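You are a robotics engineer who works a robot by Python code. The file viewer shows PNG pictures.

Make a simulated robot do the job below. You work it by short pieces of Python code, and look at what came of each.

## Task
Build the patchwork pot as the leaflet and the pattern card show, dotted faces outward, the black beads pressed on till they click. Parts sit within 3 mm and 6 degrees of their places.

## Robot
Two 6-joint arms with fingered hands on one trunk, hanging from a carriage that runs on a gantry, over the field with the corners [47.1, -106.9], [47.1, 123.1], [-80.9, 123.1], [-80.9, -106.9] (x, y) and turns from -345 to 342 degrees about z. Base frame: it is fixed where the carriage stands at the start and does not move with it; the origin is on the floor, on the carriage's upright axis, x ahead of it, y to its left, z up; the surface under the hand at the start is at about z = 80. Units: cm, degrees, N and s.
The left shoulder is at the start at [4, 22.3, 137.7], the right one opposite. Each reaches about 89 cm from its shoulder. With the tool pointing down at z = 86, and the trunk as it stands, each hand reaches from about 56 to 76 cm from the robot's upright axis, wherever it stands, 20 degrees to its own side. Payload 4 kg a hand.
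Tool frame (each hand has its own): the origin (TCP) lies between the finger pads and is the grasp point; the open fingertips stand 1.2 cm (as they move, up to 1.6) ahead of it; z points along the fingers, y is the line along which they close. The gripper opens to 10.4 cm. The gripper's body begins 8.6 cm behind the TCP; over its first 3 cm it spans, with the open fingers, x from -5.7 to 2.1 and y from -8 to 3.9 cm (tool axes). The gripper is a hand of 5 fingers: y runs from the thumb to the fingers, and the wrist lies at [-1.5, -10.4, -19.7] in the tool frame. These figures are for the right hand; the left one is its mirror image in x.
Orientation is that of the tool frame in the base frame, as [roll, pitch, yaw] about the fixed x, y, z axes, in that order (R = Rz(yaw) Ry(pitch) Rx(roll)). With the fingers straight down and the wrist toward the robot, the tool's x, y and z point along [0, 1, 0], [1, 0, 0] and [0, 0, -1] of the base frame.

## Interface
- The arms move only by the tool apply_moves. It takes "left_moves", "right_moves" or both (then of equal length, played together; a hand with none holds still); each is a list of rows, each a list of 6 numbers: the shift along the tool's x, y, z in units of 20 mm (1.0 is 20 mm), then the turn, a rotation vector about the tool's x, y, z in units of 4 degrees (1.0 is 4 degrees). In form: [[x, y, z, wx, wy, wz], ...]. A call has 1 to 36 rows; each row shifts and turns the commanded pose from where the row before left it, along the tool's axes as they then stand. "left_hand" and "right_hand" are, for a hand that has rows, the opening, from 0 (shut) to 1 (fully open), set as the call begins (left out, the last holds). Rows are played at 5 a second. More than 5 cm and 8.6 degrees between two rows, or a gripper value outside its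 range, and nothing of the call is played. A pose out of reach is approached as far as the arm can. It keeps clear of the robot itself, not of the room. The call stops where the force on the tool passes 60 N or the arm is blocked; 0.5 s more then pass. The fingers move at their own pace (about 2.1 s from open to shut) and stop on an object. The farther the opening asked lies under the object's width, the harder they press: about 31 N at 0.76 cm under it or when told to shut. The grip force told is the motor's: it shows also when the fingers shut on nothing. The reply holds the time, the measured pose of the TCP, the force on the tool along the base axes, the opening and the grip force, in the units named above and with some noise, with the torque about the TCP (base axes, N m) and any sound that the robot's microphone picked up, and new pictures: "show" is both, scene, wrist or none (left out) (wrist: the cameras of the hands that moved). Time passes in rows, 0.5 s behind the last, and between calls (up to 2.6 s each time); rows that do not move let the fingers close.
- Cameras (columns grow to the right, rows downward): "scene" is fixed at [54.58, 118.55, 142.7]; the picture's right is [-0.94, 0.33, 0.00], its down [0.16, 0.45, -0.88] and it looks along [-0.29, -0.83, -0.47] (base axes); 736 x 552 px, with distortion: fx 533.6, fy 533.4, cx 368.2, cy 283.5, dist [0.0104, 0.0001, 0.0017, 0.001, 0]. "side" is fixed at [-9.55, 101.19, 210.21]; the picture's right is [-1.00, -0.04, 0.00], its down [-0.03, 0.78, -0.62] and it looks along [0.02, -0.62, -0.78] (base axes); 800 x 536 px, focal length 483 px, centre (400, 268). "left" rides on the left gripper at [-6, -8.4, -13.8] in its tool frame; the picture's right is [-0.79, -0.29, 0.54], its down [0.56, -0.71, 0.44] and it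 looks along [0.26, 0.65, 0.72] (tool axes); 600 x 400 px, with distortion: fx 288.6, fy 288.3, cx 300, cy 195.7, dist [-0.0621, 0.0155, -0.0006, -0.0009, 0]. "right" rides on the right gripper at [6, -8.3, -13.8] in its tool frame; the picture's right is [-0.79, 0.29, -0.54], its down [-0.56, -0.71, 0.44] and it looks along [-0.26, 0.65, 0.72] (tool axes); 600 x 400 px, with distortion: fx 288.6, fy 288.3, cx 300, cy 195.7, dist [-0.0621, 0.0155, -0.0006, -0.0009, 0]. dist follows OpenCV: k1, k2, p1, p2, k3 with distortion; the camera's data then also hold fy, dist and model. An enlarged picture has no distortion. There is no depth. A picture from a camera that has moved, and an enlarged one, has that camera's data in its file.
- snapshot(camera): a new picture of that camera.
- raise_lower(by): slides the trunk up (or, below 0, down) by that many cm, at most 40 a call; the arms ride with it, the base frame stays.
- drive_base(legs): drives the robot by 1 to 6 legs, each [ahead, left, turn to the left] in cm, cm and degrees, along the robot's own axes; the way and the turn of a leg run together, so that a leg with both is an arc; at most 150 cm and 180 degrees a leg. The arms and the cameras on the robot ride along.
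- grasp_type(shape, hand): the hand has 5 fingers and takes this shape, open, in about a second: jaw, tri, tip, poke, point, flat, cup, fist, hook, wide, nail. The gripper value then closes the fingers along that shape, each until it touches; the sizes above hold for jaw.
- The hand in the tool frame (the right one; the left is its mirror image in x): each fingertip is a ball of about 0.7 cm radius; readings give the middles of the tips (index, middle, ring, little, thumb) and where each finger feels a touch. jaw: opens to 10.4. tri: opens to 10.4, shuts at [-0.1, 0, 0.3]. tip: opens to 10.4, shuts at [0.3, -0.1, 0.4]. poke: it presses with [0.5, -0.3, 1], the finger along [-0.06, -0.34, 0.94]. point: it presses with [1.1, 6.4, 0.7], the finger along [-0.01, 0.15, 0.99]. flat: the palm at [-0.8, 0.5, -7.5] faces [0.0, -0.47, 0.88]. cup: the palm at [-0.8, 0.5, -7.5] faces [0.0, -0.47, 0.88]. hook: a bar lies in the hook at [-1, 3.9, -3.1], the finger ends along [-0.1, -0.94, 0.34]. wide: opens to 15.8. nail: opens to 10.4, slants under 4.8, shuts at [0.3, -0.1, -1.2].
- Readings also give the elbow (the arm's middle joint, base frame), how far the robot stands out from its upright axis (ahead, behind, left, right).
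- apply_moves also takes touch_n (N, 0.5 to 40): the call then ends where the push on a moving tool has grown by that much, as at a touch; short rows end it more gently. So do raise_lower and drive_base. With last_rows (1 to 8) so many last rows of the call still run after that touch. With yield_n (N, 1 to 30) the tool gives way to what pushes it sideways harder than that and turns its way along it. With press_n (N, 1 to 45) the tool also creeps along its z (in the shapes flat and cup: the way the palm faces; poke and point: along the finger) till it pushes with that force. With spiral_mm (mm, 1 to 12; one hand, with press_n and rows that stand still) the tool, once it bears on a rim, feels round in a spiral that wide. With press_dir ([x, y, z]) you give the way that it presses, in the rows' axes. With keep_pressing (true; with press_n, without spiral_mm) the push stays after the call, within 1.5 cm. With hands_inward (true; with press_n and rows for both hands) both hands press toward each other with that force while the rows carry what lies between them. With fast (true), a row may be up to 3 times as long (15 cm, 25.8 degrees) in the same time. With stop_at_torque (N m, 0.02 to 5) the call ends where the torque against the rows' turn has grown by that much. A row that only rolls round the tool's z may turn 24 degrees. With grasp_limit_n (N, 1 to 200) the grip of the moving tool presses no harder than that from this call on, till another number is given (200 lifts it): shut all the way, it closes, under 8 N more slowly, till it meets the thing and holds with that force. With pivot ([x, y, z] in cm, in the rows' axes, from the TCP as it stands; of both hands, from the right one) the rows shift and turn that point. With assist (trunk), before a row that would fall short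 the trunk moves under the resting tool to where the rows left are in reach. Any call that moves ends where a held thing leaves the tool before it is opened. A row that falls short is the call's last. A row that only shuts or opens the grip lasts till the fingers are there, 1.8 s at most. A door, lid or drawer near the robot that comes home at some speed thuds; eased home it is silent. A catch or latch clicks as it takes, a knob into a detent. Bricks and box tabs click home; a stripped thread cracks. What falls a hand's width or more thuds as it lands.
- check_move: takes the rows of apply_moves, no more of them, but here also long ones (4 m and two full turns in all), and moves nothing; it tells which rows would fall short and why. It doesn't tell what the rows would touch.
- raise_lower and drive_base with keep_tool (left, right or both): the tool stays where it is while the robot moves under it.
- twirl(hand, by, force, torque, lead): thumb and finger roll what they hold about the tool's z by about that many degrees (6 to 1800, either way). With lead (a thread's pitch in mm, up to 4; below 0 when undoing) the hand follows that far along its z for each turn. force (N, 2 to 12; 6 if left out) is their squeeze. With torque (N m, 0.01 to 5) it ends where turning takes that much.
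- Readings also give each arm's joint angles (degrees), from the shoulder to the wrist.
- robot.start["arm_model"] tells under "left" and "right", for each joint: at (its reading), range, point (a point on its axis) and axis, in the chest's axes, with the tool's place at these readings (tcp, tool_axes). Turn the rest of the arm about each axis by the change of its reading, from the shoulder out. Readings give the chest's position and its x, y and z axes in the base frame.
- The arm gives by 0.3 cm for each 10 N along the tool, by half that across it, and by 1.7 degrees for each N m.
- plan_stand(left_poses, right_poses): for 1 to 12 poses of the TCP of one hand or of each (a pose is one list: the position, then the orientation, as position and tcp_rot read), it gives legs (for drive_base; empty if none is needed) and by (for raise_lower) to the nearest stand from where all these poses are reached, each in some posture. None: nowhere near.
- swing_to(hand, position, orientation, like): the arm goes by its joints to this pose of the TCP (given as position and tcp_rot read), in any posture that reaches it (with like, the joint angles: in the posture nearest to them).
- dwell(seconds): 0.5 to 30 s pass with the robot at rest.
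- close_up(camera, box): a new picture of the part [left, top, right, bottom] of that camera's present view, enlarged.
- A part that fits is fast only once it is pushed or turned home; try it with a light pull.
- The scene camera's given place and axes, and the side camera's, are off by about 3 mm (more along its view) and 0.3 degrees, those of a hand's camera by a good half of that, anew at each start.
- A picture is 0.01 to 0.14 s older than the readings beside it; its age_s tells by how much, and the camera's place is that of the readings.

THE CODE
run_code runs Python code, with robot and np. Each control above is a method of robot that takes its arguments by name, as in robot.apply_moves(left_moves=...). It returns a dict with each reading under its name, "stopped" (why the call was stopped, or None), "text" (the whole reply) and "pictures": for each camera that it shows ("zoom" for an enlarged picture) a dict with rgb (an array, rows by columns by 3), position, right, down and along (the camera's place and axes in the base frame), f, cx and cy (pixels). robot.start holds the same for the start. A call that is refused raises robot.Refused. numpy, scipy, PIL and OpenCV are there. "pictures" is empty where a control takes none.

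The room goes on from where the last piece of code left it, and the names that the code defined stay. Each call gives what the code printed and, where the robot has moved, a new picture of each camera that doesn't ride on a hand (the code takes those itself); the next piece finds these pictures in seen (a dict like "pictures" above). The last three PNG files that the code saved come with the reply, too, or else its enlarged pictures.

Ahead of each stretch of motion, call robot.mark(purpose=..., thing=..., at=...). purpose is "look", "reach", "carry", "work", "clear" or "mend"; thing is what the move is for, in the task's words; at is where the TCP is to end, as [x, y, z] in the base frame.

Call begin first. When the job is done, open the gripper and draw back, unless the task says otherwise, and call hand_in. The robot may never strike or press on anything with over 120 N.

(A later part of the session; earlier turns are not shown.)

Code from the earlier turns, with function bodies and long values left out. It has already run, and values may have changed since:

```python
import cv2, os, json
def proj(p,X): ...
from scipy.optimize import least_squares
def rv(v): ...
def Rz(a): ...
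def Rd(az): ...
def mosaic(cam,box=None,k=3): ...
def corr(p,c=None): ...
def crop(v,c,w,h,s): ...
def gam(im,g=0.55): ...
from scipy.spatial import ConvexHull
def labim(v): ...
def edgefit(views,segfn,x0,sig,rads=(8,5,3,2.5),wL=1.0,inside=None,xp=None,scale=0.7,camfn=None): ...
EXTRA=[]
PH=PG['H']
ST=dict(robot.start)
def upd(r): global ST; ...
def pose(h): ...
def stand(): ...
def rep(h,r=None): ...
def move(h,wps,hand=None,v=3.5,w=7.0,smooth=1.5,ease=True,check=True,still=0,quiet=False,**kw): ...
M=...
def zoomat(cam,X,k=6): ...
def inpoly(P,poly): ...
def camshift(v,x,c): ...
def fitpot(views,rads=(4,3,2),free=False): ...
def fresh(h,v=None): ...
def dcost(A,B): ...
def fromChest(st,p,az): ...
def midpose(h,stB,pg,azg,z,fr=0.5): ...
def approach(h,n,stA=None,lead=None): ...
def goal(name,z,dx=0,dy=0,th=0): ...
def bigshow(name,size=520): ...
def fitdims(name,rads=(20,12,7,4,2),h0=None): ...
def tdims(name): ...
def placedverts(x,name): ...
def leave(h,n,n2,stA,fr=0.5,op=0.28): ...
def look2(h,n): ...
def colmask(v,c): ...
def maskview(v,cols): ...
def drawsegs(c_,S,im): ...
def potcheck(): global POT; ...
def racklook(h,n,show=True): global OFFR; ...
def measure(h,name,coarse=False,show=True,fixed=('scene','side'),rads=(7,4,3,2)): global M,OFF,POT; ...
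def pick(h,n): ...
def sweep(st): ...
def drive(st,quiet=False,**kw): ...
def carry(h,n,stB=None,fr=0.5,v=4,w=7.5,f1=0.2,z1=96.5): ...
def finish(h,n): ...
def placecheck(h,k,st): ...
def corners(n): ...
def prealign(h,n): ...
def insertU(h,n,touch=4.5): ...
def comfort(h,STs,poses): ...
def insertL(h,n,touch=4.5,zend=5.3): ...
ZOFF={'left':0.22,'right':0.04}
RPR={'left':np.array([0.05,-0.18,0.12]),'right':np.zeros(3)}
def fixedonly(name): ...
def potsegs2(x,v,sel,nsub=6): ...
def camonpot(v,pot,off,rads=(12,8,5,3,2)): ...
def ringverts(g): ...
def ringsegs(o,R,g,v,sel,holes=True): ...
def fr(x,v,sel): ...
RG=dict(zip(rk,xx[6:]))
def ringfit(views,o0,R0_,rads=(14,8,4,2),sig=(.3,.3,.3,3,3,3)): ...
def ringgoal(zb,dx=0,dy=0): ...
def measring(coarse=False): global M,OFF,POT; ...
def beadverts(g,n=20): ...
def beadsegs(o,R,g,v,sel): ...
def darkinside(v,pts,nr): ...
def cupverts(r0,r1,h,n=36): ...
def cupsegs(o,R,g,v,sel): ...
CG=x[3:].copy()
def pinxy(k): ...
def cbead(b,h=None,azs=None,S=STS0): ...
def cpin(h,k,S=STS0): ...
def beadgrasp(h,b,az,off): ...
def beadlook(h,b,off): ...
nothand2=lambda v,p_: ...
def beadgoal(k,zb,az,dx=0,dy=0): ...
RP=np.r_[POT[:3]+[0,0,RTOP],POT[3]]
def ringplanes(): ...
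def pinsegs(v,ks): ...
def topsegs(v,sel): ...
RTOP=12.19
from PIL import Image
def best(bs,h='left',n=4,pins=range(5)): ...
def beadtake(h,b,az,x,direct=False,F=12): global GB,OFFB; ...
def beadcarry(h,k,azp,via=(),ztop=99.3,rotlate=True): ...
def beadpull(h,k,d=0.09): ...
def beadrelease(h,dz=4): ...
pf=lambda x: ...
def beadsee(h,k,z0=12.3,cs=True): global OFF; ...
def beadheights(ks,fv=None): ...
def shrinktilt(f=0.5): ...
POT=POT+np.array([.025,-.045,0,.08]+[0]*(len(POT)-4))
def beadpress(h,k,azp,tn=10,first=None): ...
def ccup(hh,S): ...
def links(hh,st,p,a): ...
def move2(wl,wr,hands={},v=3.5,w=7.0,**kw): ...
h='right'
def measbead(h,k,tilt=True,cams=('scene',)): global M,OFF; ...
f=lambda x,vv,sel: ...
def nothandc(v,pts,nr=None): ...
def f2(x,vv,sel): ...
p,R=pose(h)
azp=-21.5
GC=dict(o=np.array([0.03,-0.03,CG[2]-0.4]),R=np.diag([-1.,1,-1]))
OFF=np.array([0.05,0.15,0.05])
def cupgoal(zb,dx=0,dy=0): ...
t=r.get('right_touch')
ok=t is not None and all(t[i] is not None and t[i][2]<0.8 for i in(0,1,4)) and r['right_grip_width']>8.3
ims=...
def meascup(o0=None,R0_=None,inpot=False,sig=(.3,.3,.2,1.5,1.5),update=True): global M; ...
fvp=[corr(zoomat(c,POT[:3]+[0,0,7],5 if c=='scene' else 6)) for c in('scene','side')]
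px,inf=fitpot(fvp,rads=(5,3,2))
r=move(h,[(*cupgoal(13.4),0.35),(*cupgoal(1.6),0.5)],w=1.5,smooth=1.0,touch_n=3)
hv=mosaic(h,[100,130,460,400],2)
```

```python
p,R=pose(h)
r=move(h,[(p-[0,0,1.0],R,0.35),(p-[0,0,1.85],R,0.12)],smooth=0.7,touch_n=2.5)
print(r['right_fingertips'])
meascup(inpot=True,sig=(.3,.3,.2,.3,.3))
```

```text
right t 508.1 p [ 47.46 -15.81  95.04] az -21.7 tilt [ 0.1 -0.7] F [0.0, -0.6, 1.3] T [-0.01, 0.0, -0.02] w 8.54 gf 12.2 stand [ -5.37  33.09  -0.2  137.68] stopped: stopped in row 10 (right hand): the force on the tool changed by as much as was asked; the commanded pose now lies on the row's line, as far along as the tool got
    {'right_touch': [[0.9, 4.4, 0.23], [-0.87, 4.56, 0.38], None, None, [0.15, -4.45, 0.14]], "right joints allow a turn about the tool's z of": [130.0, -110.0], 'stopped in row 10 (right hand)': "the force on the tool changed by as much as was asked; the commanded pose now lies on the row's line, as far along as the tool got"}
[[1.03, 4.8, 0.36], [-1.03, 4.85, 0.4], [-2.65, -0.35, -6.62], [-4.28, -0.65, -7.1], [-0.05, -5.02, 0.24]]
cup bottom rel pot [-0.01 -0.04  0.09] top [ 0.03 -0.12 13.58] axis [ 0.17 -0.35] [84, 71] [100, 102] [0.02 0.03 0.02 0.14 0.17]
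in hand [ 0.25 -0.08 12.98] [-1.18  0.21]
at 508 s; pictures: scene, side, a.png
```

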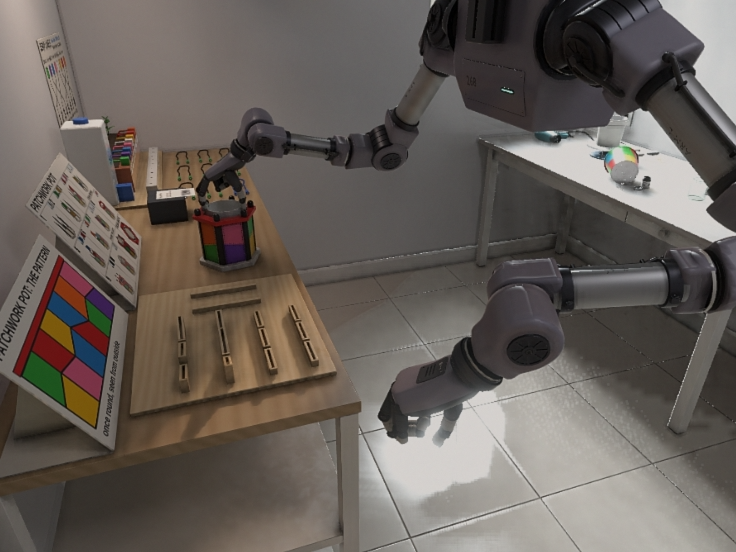

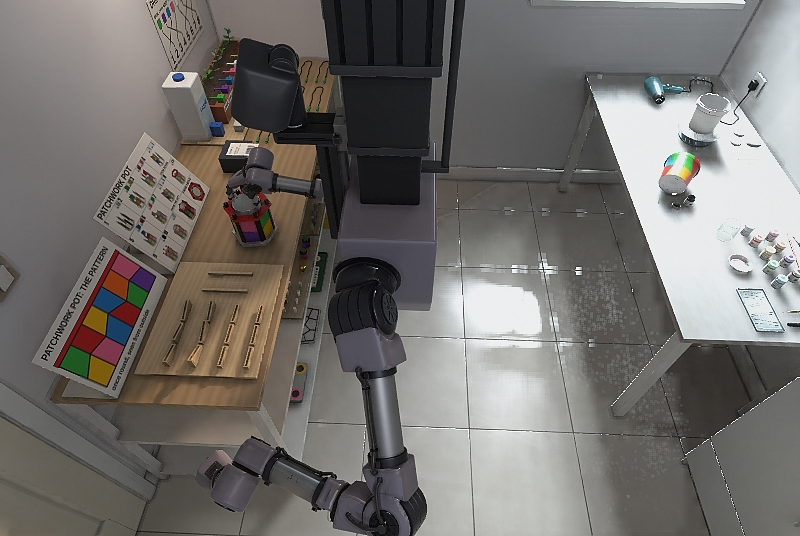

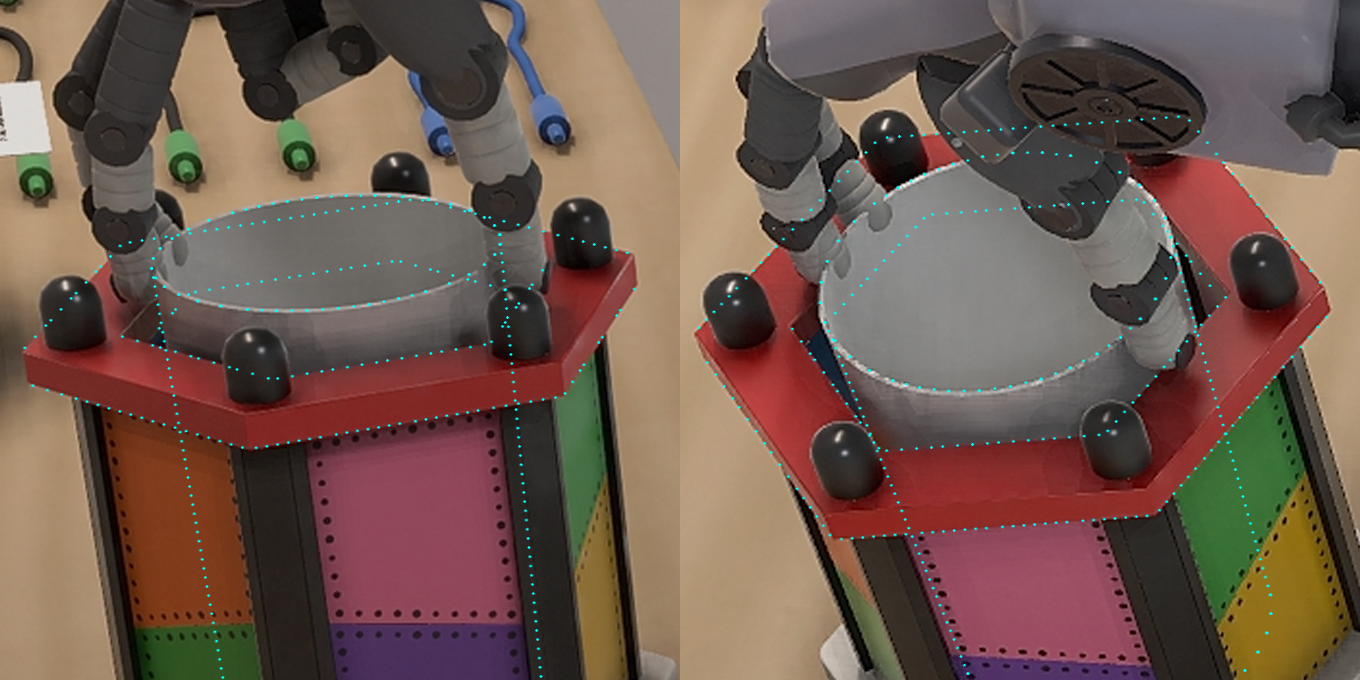

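```python
p,R=pose(h);o_,R_=M['o'].copy(),M['R'].copy()
robot.mark(purpose='clear',thing='cup',at=[float(a) for a in p+[0,0,6]])
r=upd(robot.apply_moves(right_moves=[[0.]*6]*3,right_hand=0.97));rep(h,r)
move(h,[(p+[0,0,1.5],R,.8),(p+[-.5,0,6],R,2.0)],smooth=1.0)
meascup(o_,np.eye(3),inpot=True,sig=(.3,.3,.2,.05,.05),update=False)
hv=mosaic(h,[100,160,400,400],3);p,R=fresh(h,hv);hv=corr(hv);labim(hv)
c=POT[:3]+[0,0,PH];x0=np.r_[-OFF[:2],ZOFF[h],RPR[h]]
def insr(v,pts,nr=None):
    if len(pts)==0:return np.ones(0,bool)
    a=np.arange(0,6.3,.2);X=np.vstack([np.c_[POT[0]+4.7*np.cos(a),POT[1]+4.7*np.sin(a),np.full(len(a),z)] for z in(POT[2]+RTOP,POT[2]+13.6)]);q=proj(v,X)
    return nothandc(v,pts)&~inpoly(pts,q[ConvexHull(q).vertices])
cx,inf=edgefit([hv],lambda x,vv,sel:ringsegs(RP[:3],Rz(RP[3]),RG,vv,sel,False),x0,[.3,.3,.15,.25,.25,.3],rads=(16,10,6,3,2),wL=.6,inside=insr,camfn=lambda x,vv:camshift(vv,x,c))
hc=camshift(hv,cx,c);print(cx,inf['inl'],inf['n'])
a=np.radians(np.arange(0,361,10))
def circ(x,r_):
    X=np.c_[POT[0]+x[0]+r_*np.cos(a),POT[1]+x[1]+r_*np.sin(a),np.full(len(a),POT[2]+CG[2]+x[2])];return np.stack([X[:-1],X[1:]],1)
Image.fromarray(drawsegs(hc,np.vstack([circ([0,0,0.05],4.5),ringsegs(RP[:3],Rz(RP[3]),RG,hc,None,False)[0]]),gam(hc['rgb'],.8))).save('b.png')
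```

```text
right t 509.7 p [ 47.45 -15.8   95.01] az -21.7 tilt [ 0.1 -0.7] F [0.1, 0.9, 0.1] T [0.0, 0.01, -0.02] w 9.79 gf 0.0 stand [ -5.38  33.09  -0.2  137.68] stopped: None
    {'left_mean force': [0.19, -0.11, 0.08], 'right_mean force': [-0.12, -0.02, 0.05], "right joints allow a turn about the tool's z of": [130.0, -110.0]}
right t 511.5 p [ 47.11 -15.66 100.97] az -21.8 tilt [-0.  -1.1] F [-0.1, 0.2, -0.3] T [0.02, -0.03, 0.0] w 9.76 gf 0.0 stand [ -5.37  33.09  -0.2  137.68] stopped: None
    {"right joints allow a turn about the tool's z of": [100.0, -110.0]}
cup bottom rel pot [ 0.04 -0.21  0.04] top [ 0.04 -0.21 13.53] axis [ 0.01 -0.  ] [107, 92] [117, 116] [0.01 0.03 0.02 0.05 0.05]
[-0.09 -0.06  0.17  0.35  0.1   0.01] [272] [279]
at 511 s; pictures: scene, side, a.png, b.png
```

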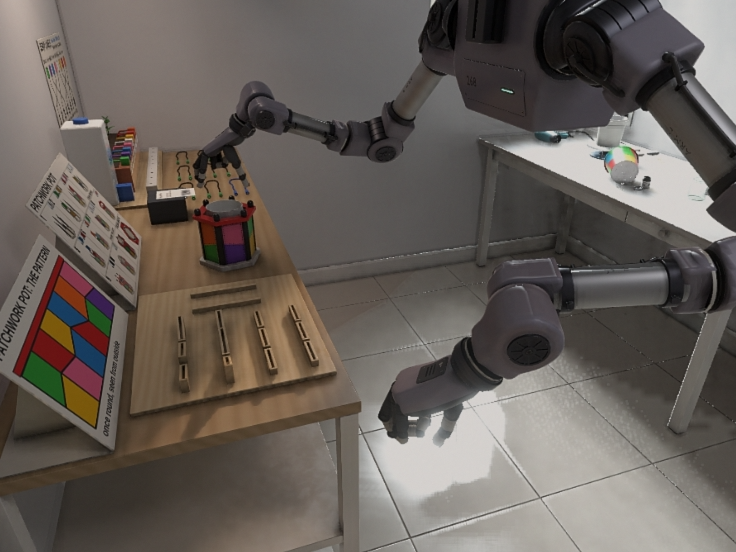

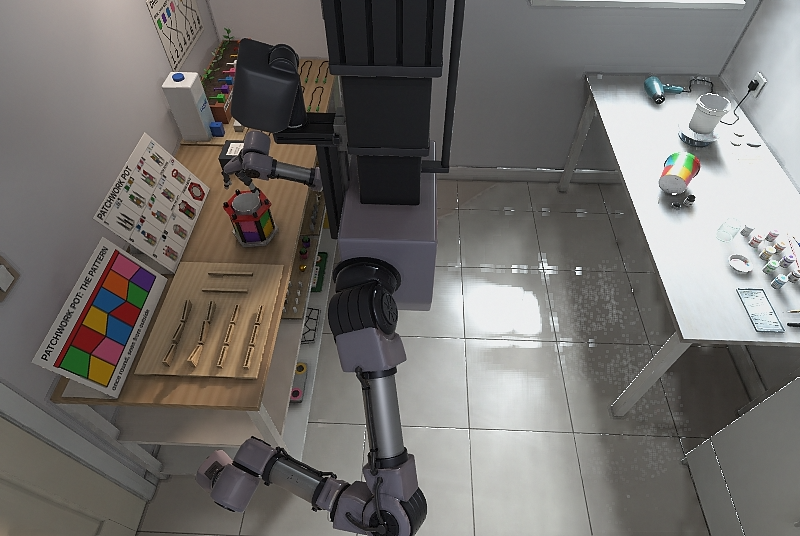

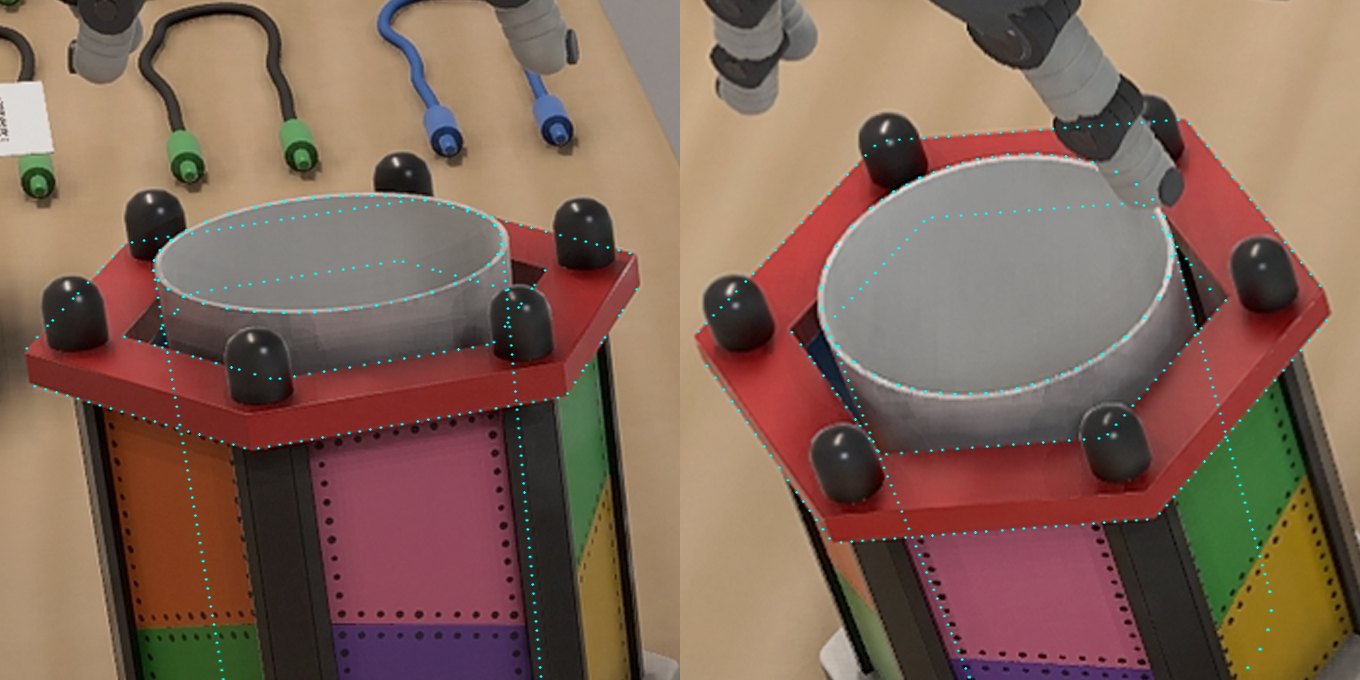

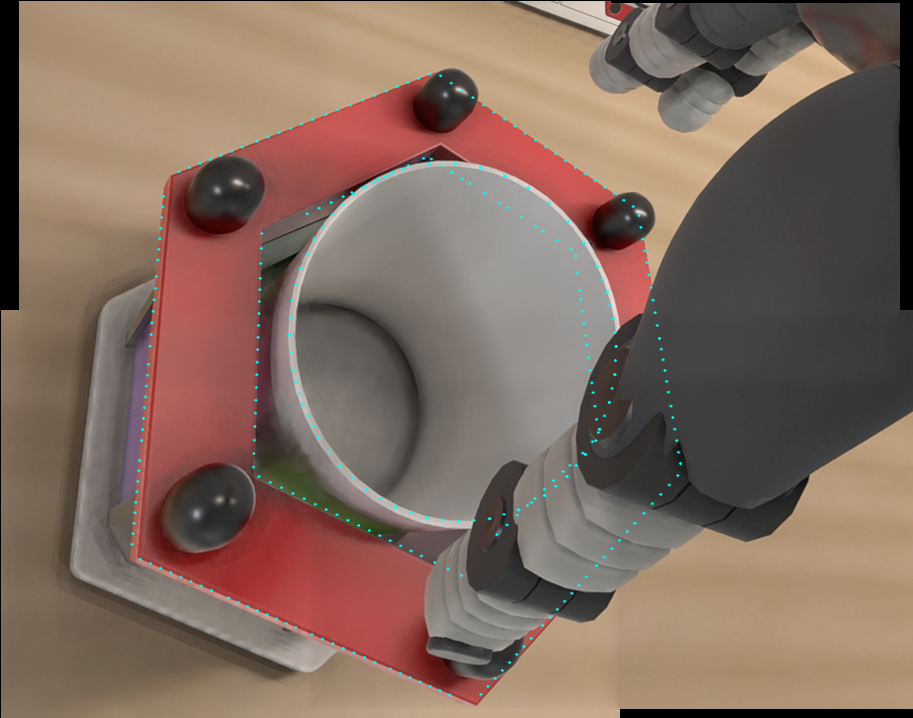

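```python
from scipy.ndimage import map_coordinates,gaussian_filter
fvc=[corr(zoomat(c,POT[:3]+[0,0,13],6)) for c in('scene','side')];views=[hc]+fvc
A=np.radians(np.arange(0,360,5.))
def C3(x,A=A,dr=0):return np.c_[POT[0]+x[0]+(x[3]+dr)*np.cos(A),POT[1]+x[1]+(x[3]+dr)*np.sin(A),np.full(len(A),POT[2]+x[2])]
def ridge(v,x):
    L=gaussian_filter(v['rgb'].astype(float).min(2),.7);q=proj(v,C3(x));t=proj(v,C3(x,A+.01))-q;t/=np.linalg.norm(t,axis=1,keepdims=True);n=np.c_[t[:,1],-t[:,0]]
    w=8 if v['cam']=='right' else 5;s_=np.arange(-w,w+.01,.25);out=[]
    for i in range(len(A)):
        pr=np.mean([map_coordinates(L,(q[i]+s_[:,None]*n[i]+k*t[i])[:,::-1].T,order=1) for k in(-2,0,2)],0);j=pr.argmax()
        lo=max(pr[:max(j,1)].min(),pr[j:].min())
        if pr[j]-lo<6 or j<3 or j>len(s_)-4:continue
        wt=np.clip(pr-(lo+.4*(pr[j]-lo)),0,None)*(abs(s_-s_[j])<w*.7);out.append((i,*(q[i]+n[i]*(wt@s_/wt.sum())),*n[i]))
    return np.array(out)
def rfit(vs,x,sig):
    x0=x.copy()
    for it in range(3):
        D=[ridge(v,x) for v in vs]
        def res(x):
            e=np.concatenate([((proj(v,C3(x))[d[:,0].astype(int)]-d[:,1:3])*d[:,3:5]).sum(1) for v,d in zip(vs,D)])/.7
            return np.r_[np.sign(e)*np.sqrt(np.log1p(e*e)),(x-x0)/sig]
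        x=least_squares(res,x).x
    return x,[len(d) for d in D],np.median(abs(res(x)[:-4]))
x0=np.array([0,-.05,13.55,4.48])
print('all',rfit(views,x0,np.array([.5,.5,.3,.2])))
print('fixed',rfit(fvc,x0,np.array([.5,.5,.3,.2])))
xa=rfit(views,x0,np.array([.5,.5,.3,.2]))[0]
for v in views:print(v['cam'],rfit([v],xa,np.array([.5,.5,.002,.2])))
fvp=[corr(zoomat(c,POT[:3]+[0,0,7],5 if c=='scene' else 6)) for c in('scene','side')]
EXTRA[:]=ringplanes();px,inf=fitpot(fvp,rads=(5,3,2));print('pot moved',px[:4]-POT[:4],inf['inl'])
bh=beadheights(range(6),fvc)
```

```text
all (array([-0.05, -0.02, 13.63,  4.49]), [53, 72, 66], np.float64(0.4416456759127596))
fixed (array([-0.05,  0.04, 13.65,  4.47]), [72, 66], np.float64(0.19999853225878306))
right (array([-0.06, -0.04, 13.63,  4.5 ]), [53], np.float64(0.2781316435310413))
scene (array([-0.07, -0.01, 13.63,  4.47]), [72], np.float64(0.1998717835738138))
side (array([-0.02,  0.01, 13.63,  4.46]), [66], np.float64(0.11874094989102194))
pot moved [-0.   -0.01  0.   -0.01] [210, 143]
0 [-0.01  0.02 12.26 -0.23 -0.15] [46, 35] [46, 35]
1 [ 0.01  0.02 12.25 -0.    0.45] [37, 29] [41, 32]
2 [-0.01  0.06 12.27 -0.37 -0.52] [39, 32] [39, 32]
3 [-0.01  0.04 12.28 -0.55  0.05] [43, 37] [43, 37]
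4 [-0.01  0.02 12.28 -0.21 -0.46] [26, 14] [26, 14]
5 [-0.01  0.02 12.27 -0.14 -0.01] [35, 32] [35, 35]
at 511 s; pictures: 1164_zoom.png, 1165_zoom.png, 1166_zoom.png
```

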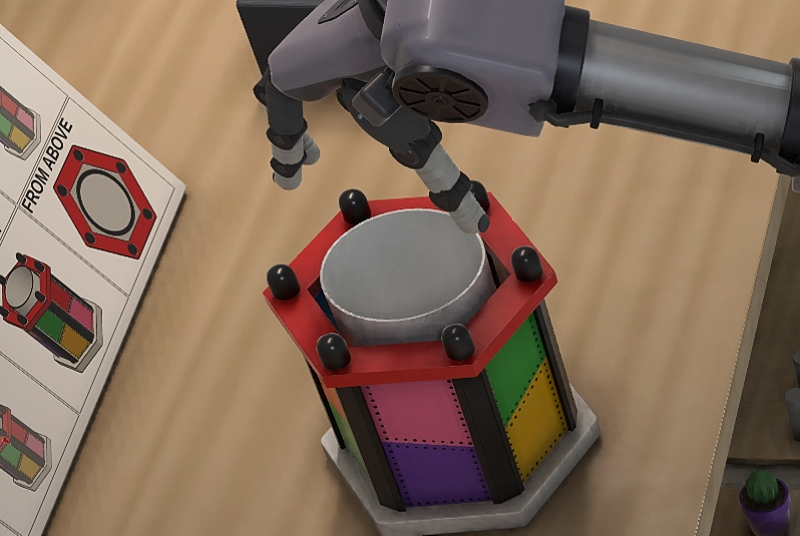

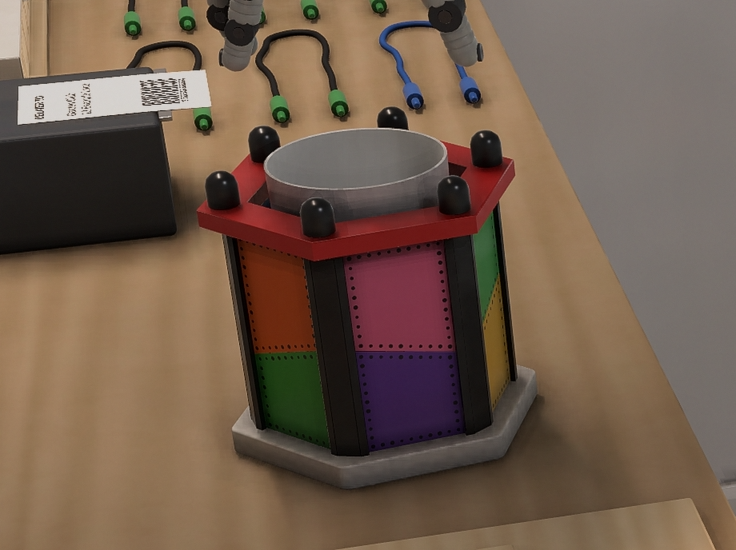

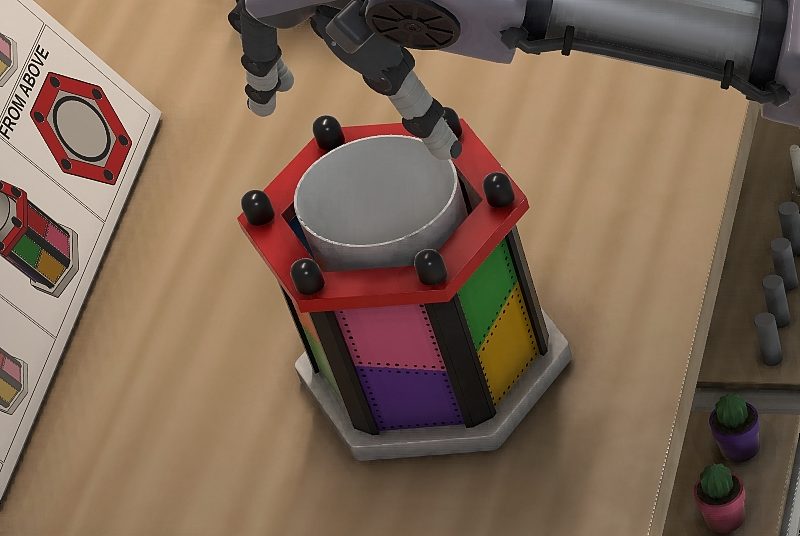

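```python
p,R=pose(h);pe=np.array([29,-19,104.]);print(comfort(h,stand()[None],[(pe,-21.5)]))
robot.mark(purpose='clear',thing='cup',at=[float(a) for a in pe])
move(h,[(p+[-3,-.5,2.5],R),(pe,Rd(-21.5))])
ims=[zoomat(c,POT[:3]+[0,0,7],6) for c in('scene','side')]
Image.fromarray(np.hstack([cv2.resize(gam(v['rgb'],.7),(int(v['rgb'].shape[1]*540/v['rgb'].shape[0]),540)) for v in ims])).save('a.png')
v=mosaic('side',[80,120,260,400],4);Image.fromarray(gam(v['rgb'],.8)).save('b.png')
Image.fromarray(gam(robot.snapshot(camera='right')['pictures']['right']['rgb'],.8)).resize((1200,800),Image.LANCZOS).save('c.png')
print(rfit([corr(zoomat(c,POT[:3]+[0,0,13],6)) for c in('scene','side')],xa,np.array([.5,.5,.3,.2])),ST['left_grip_width'],ST['right_grip_width'])
```

```text
[-15.]
CHECK: right hand would fall short: row 5, 6, 7, 8 (row 5: the arm can't take that pose from this posture; short by 3.4 cm and 0.0 degrees; the last pose is in reach with the trunk moved by 15.0 cm; with assist the robot looks for a place from which the rows are in reach)
right fingertips at the last pose, as now bent (base frame): [[34.5, -20.1, 103.6], [34.0, -22.2, 103.6], [27.4, -21.2, 109.5], [26.5, -22.6, 110.2], [23.6, -17.0, 103.8]]
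Traceback (most recent call last):
  File "code168", line 4, in <module>
    move(h,[(p+[-3,-.5,2.5],R),(pe,Rd(-21.5))])
    ~~~~^^^^^^^^^^^^^^^^^^^^^^^^^^^^^^^^^^^^^^^
  File "code20", line 54, in move
    if not okcheck(c): print('CHECK:',c['text']);raise RuntimeError('short')
                                                 ^^^^^^^^^^^^^^^^^^^^^^^^^^^
RuntimeError: short
at 511 s; pictures: scene, side
```

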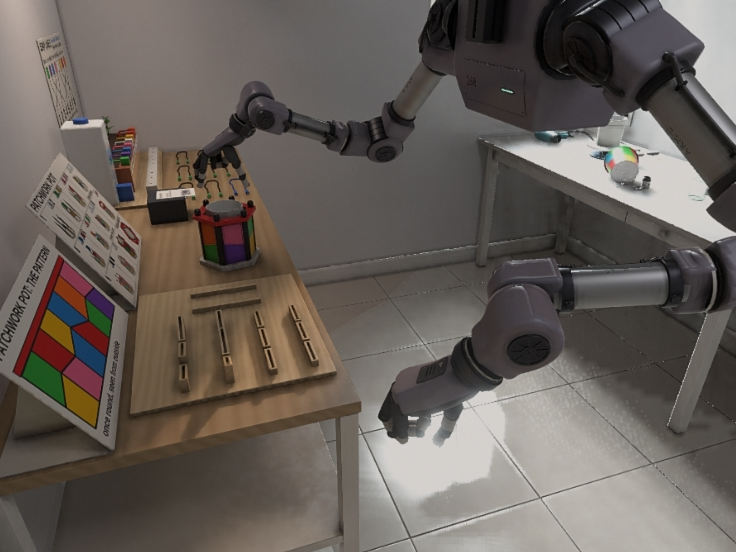

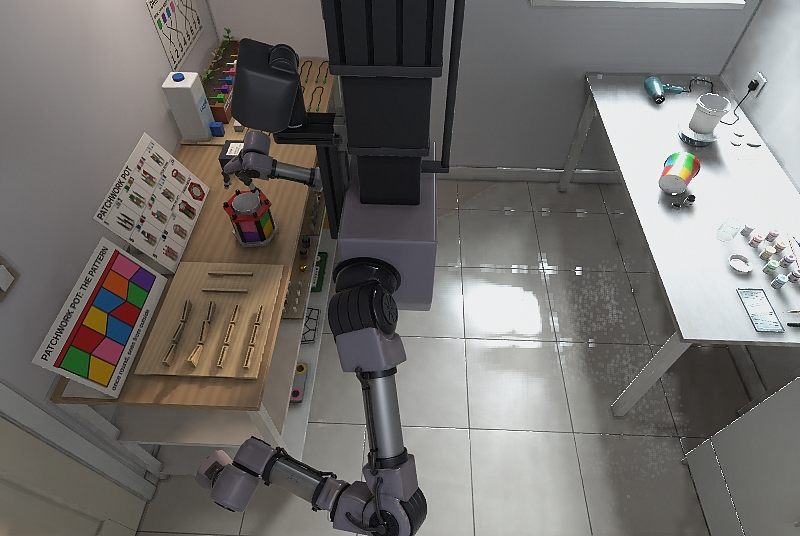

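```python
s=stand();p,R=pose(h)
robot.mark(purpose='clear',thing='cup',at=[float(a) for a in p+[-20,0,0]])
drive([s[0]-20,s[1],s[2]])
print(pose('right')[0],pose('left')[0])
ims=[zoomat(c,POT[:3]+[0,0,7],6) for c in('scene','side')]
Image.fromarray(np.hstack([cv2.resize(gam(v['rgb'],.7),(int(v['rgb'].shape[1]*540/v['rgb'].shape[0]),540)) for v in ims])).save('a.png')
v=mosaic('side',[80,120,300,400],4);Image.fromarray(gam(v['rgb'],.8)).save('b.png')
Image.fromarray(gam(robot.snapshot(camera='right')['pictures']['right']['rgb'],.8)).resize((1200,800),Image.LANCZOS).save('c.png')
fvc=[corr(zoomat(c,POT[:3]+[0,0,13],6)) for c in('scene','side')]
print(rfit(fvc,xa,np.array([.5,.5,.3,.2])),ST['left_grip_width'],ST['right_grip_width']);bh=beadheights(range(6),fvc)
```

```text
drive -> [-25.43  32.86  -0.   137.76] None 513.4
[ 27.32 -15.53 101.09] [10.37 71.09 91.04]
(array([-0.04,  0.04, 13.65,  4.46]), [72, 72], np.float64(0.19860860272271047)) 3.01 9.76
0 [-0.01  0.02 12.27 -0.23 -0.18] [46, 35] [46, 35]
1 [ 0.01  0.01 12.25  0.12  0.46] [36, 34] [40, 34]
2 [-0.01  0.05 12.28 -0.35 -0.64] [38, 31] [38, 31]
3 [-0.01  0.04 12.29 -0.42  0.03] [43, 38] [43, 38]
4 [-0.01  0.03 12.29 -0.17 -0.39] [27, 34] [27, 34]
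5 [-0.01  0.02 12.27 -0.14 -0.02] [35, 33] [35, 35]
at 513 s; pictures: scene, side, a.png, b.png, c.png
```

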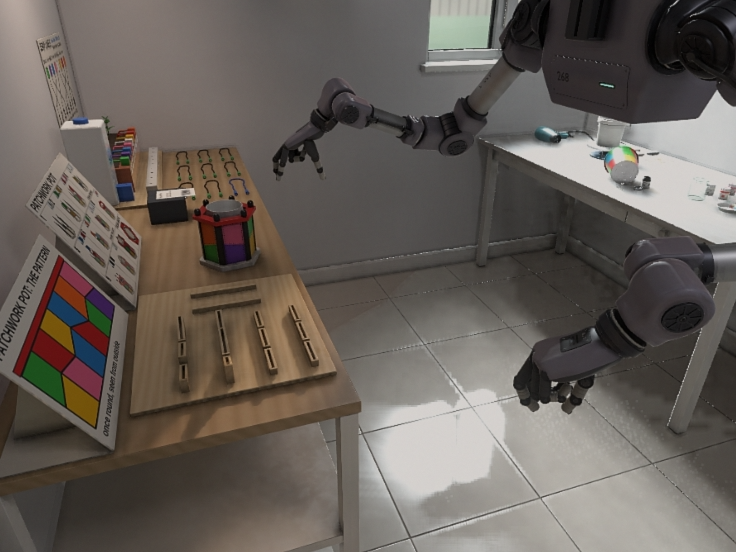

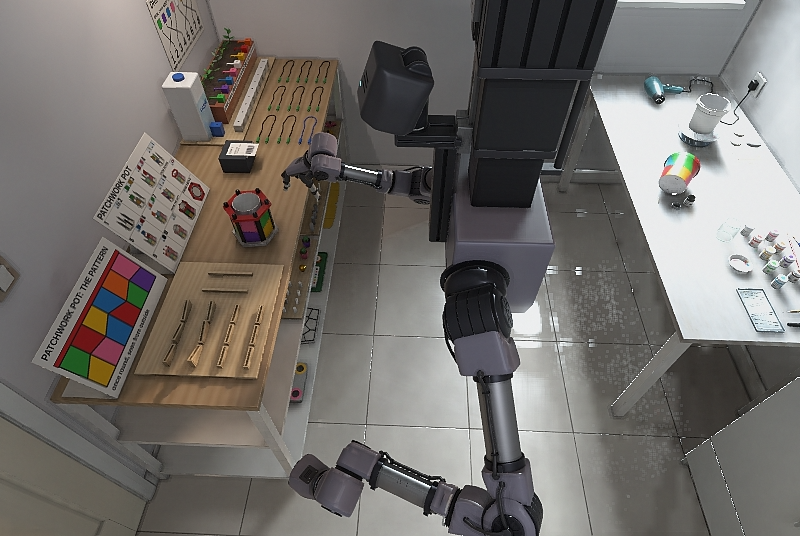

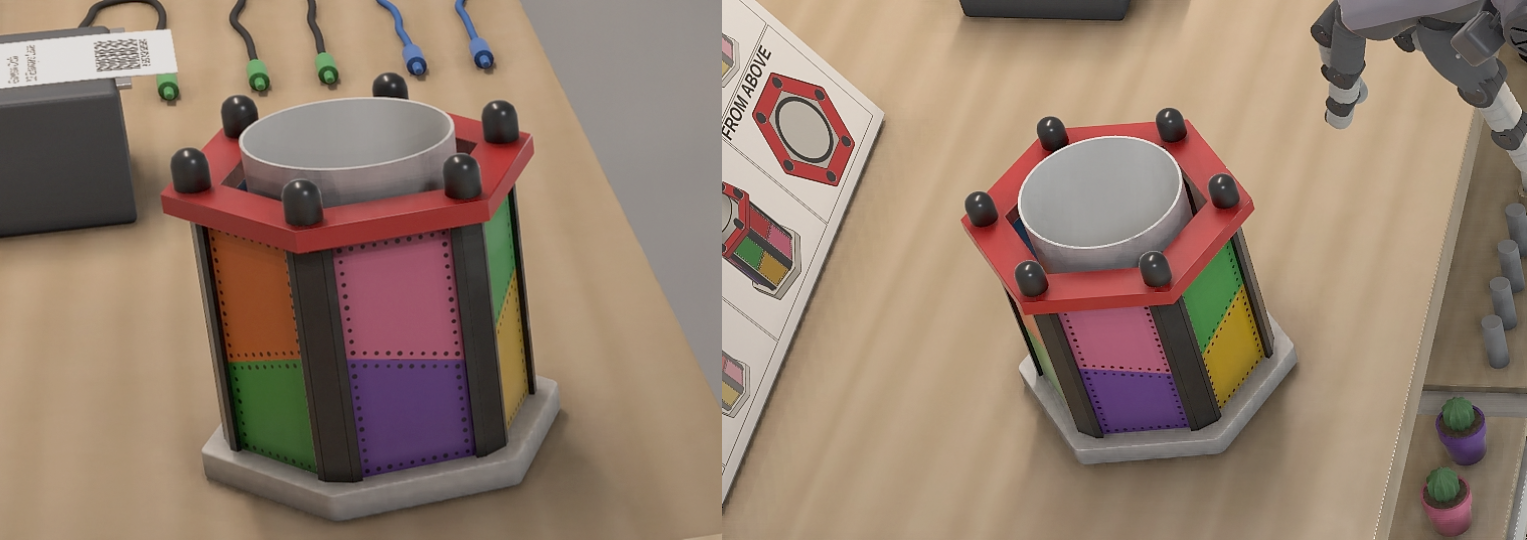

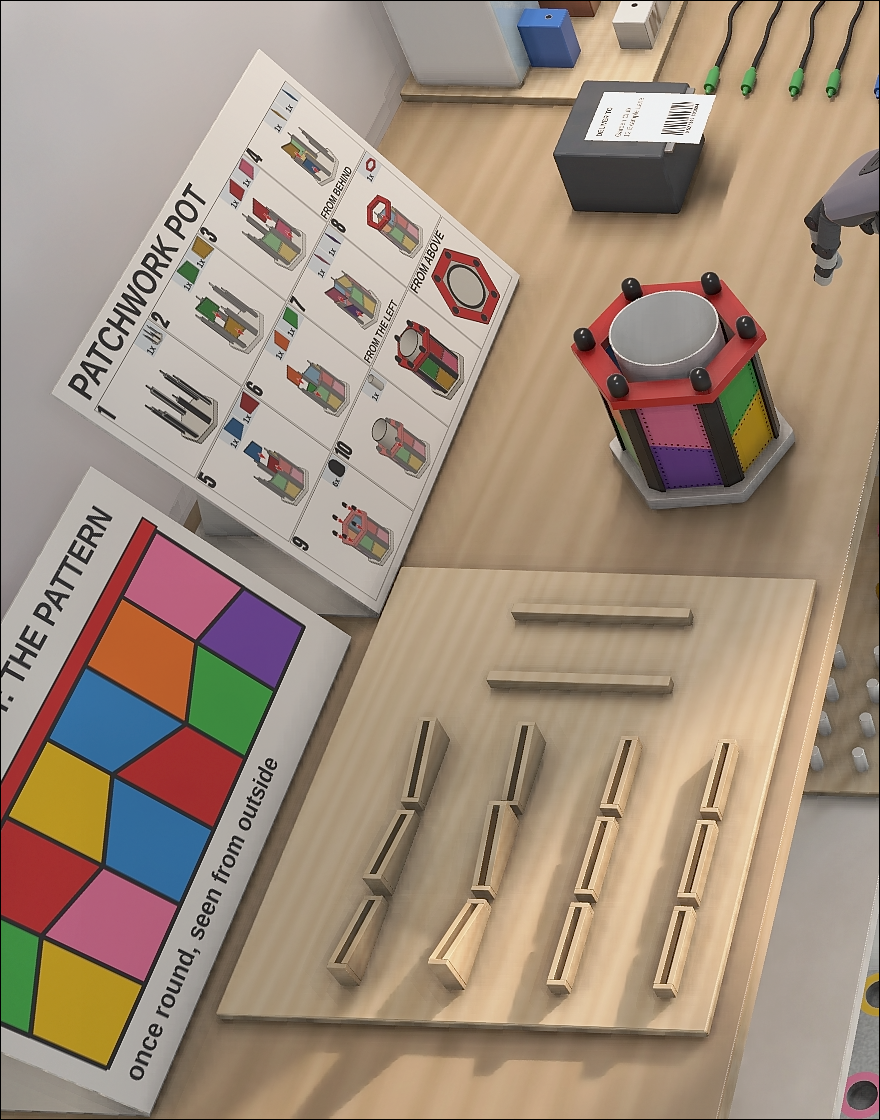

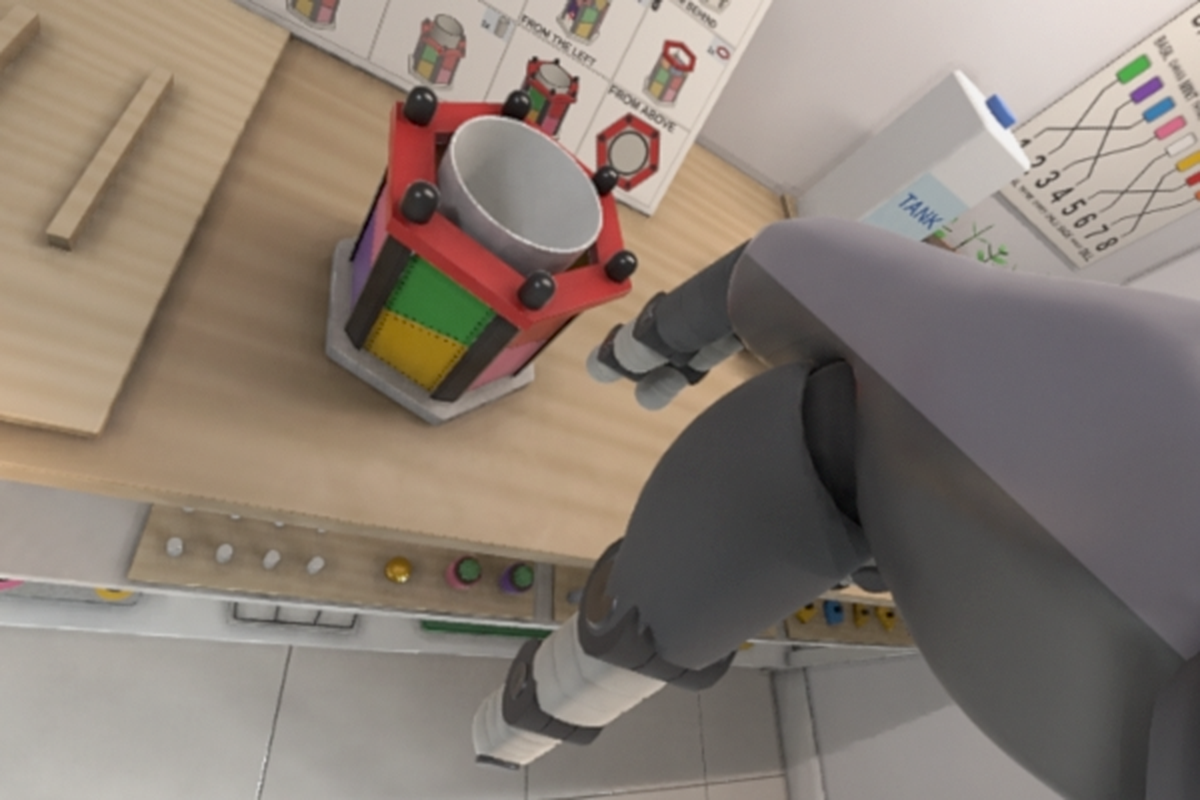

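Request:
hand_in()

```text
Handed in.
```

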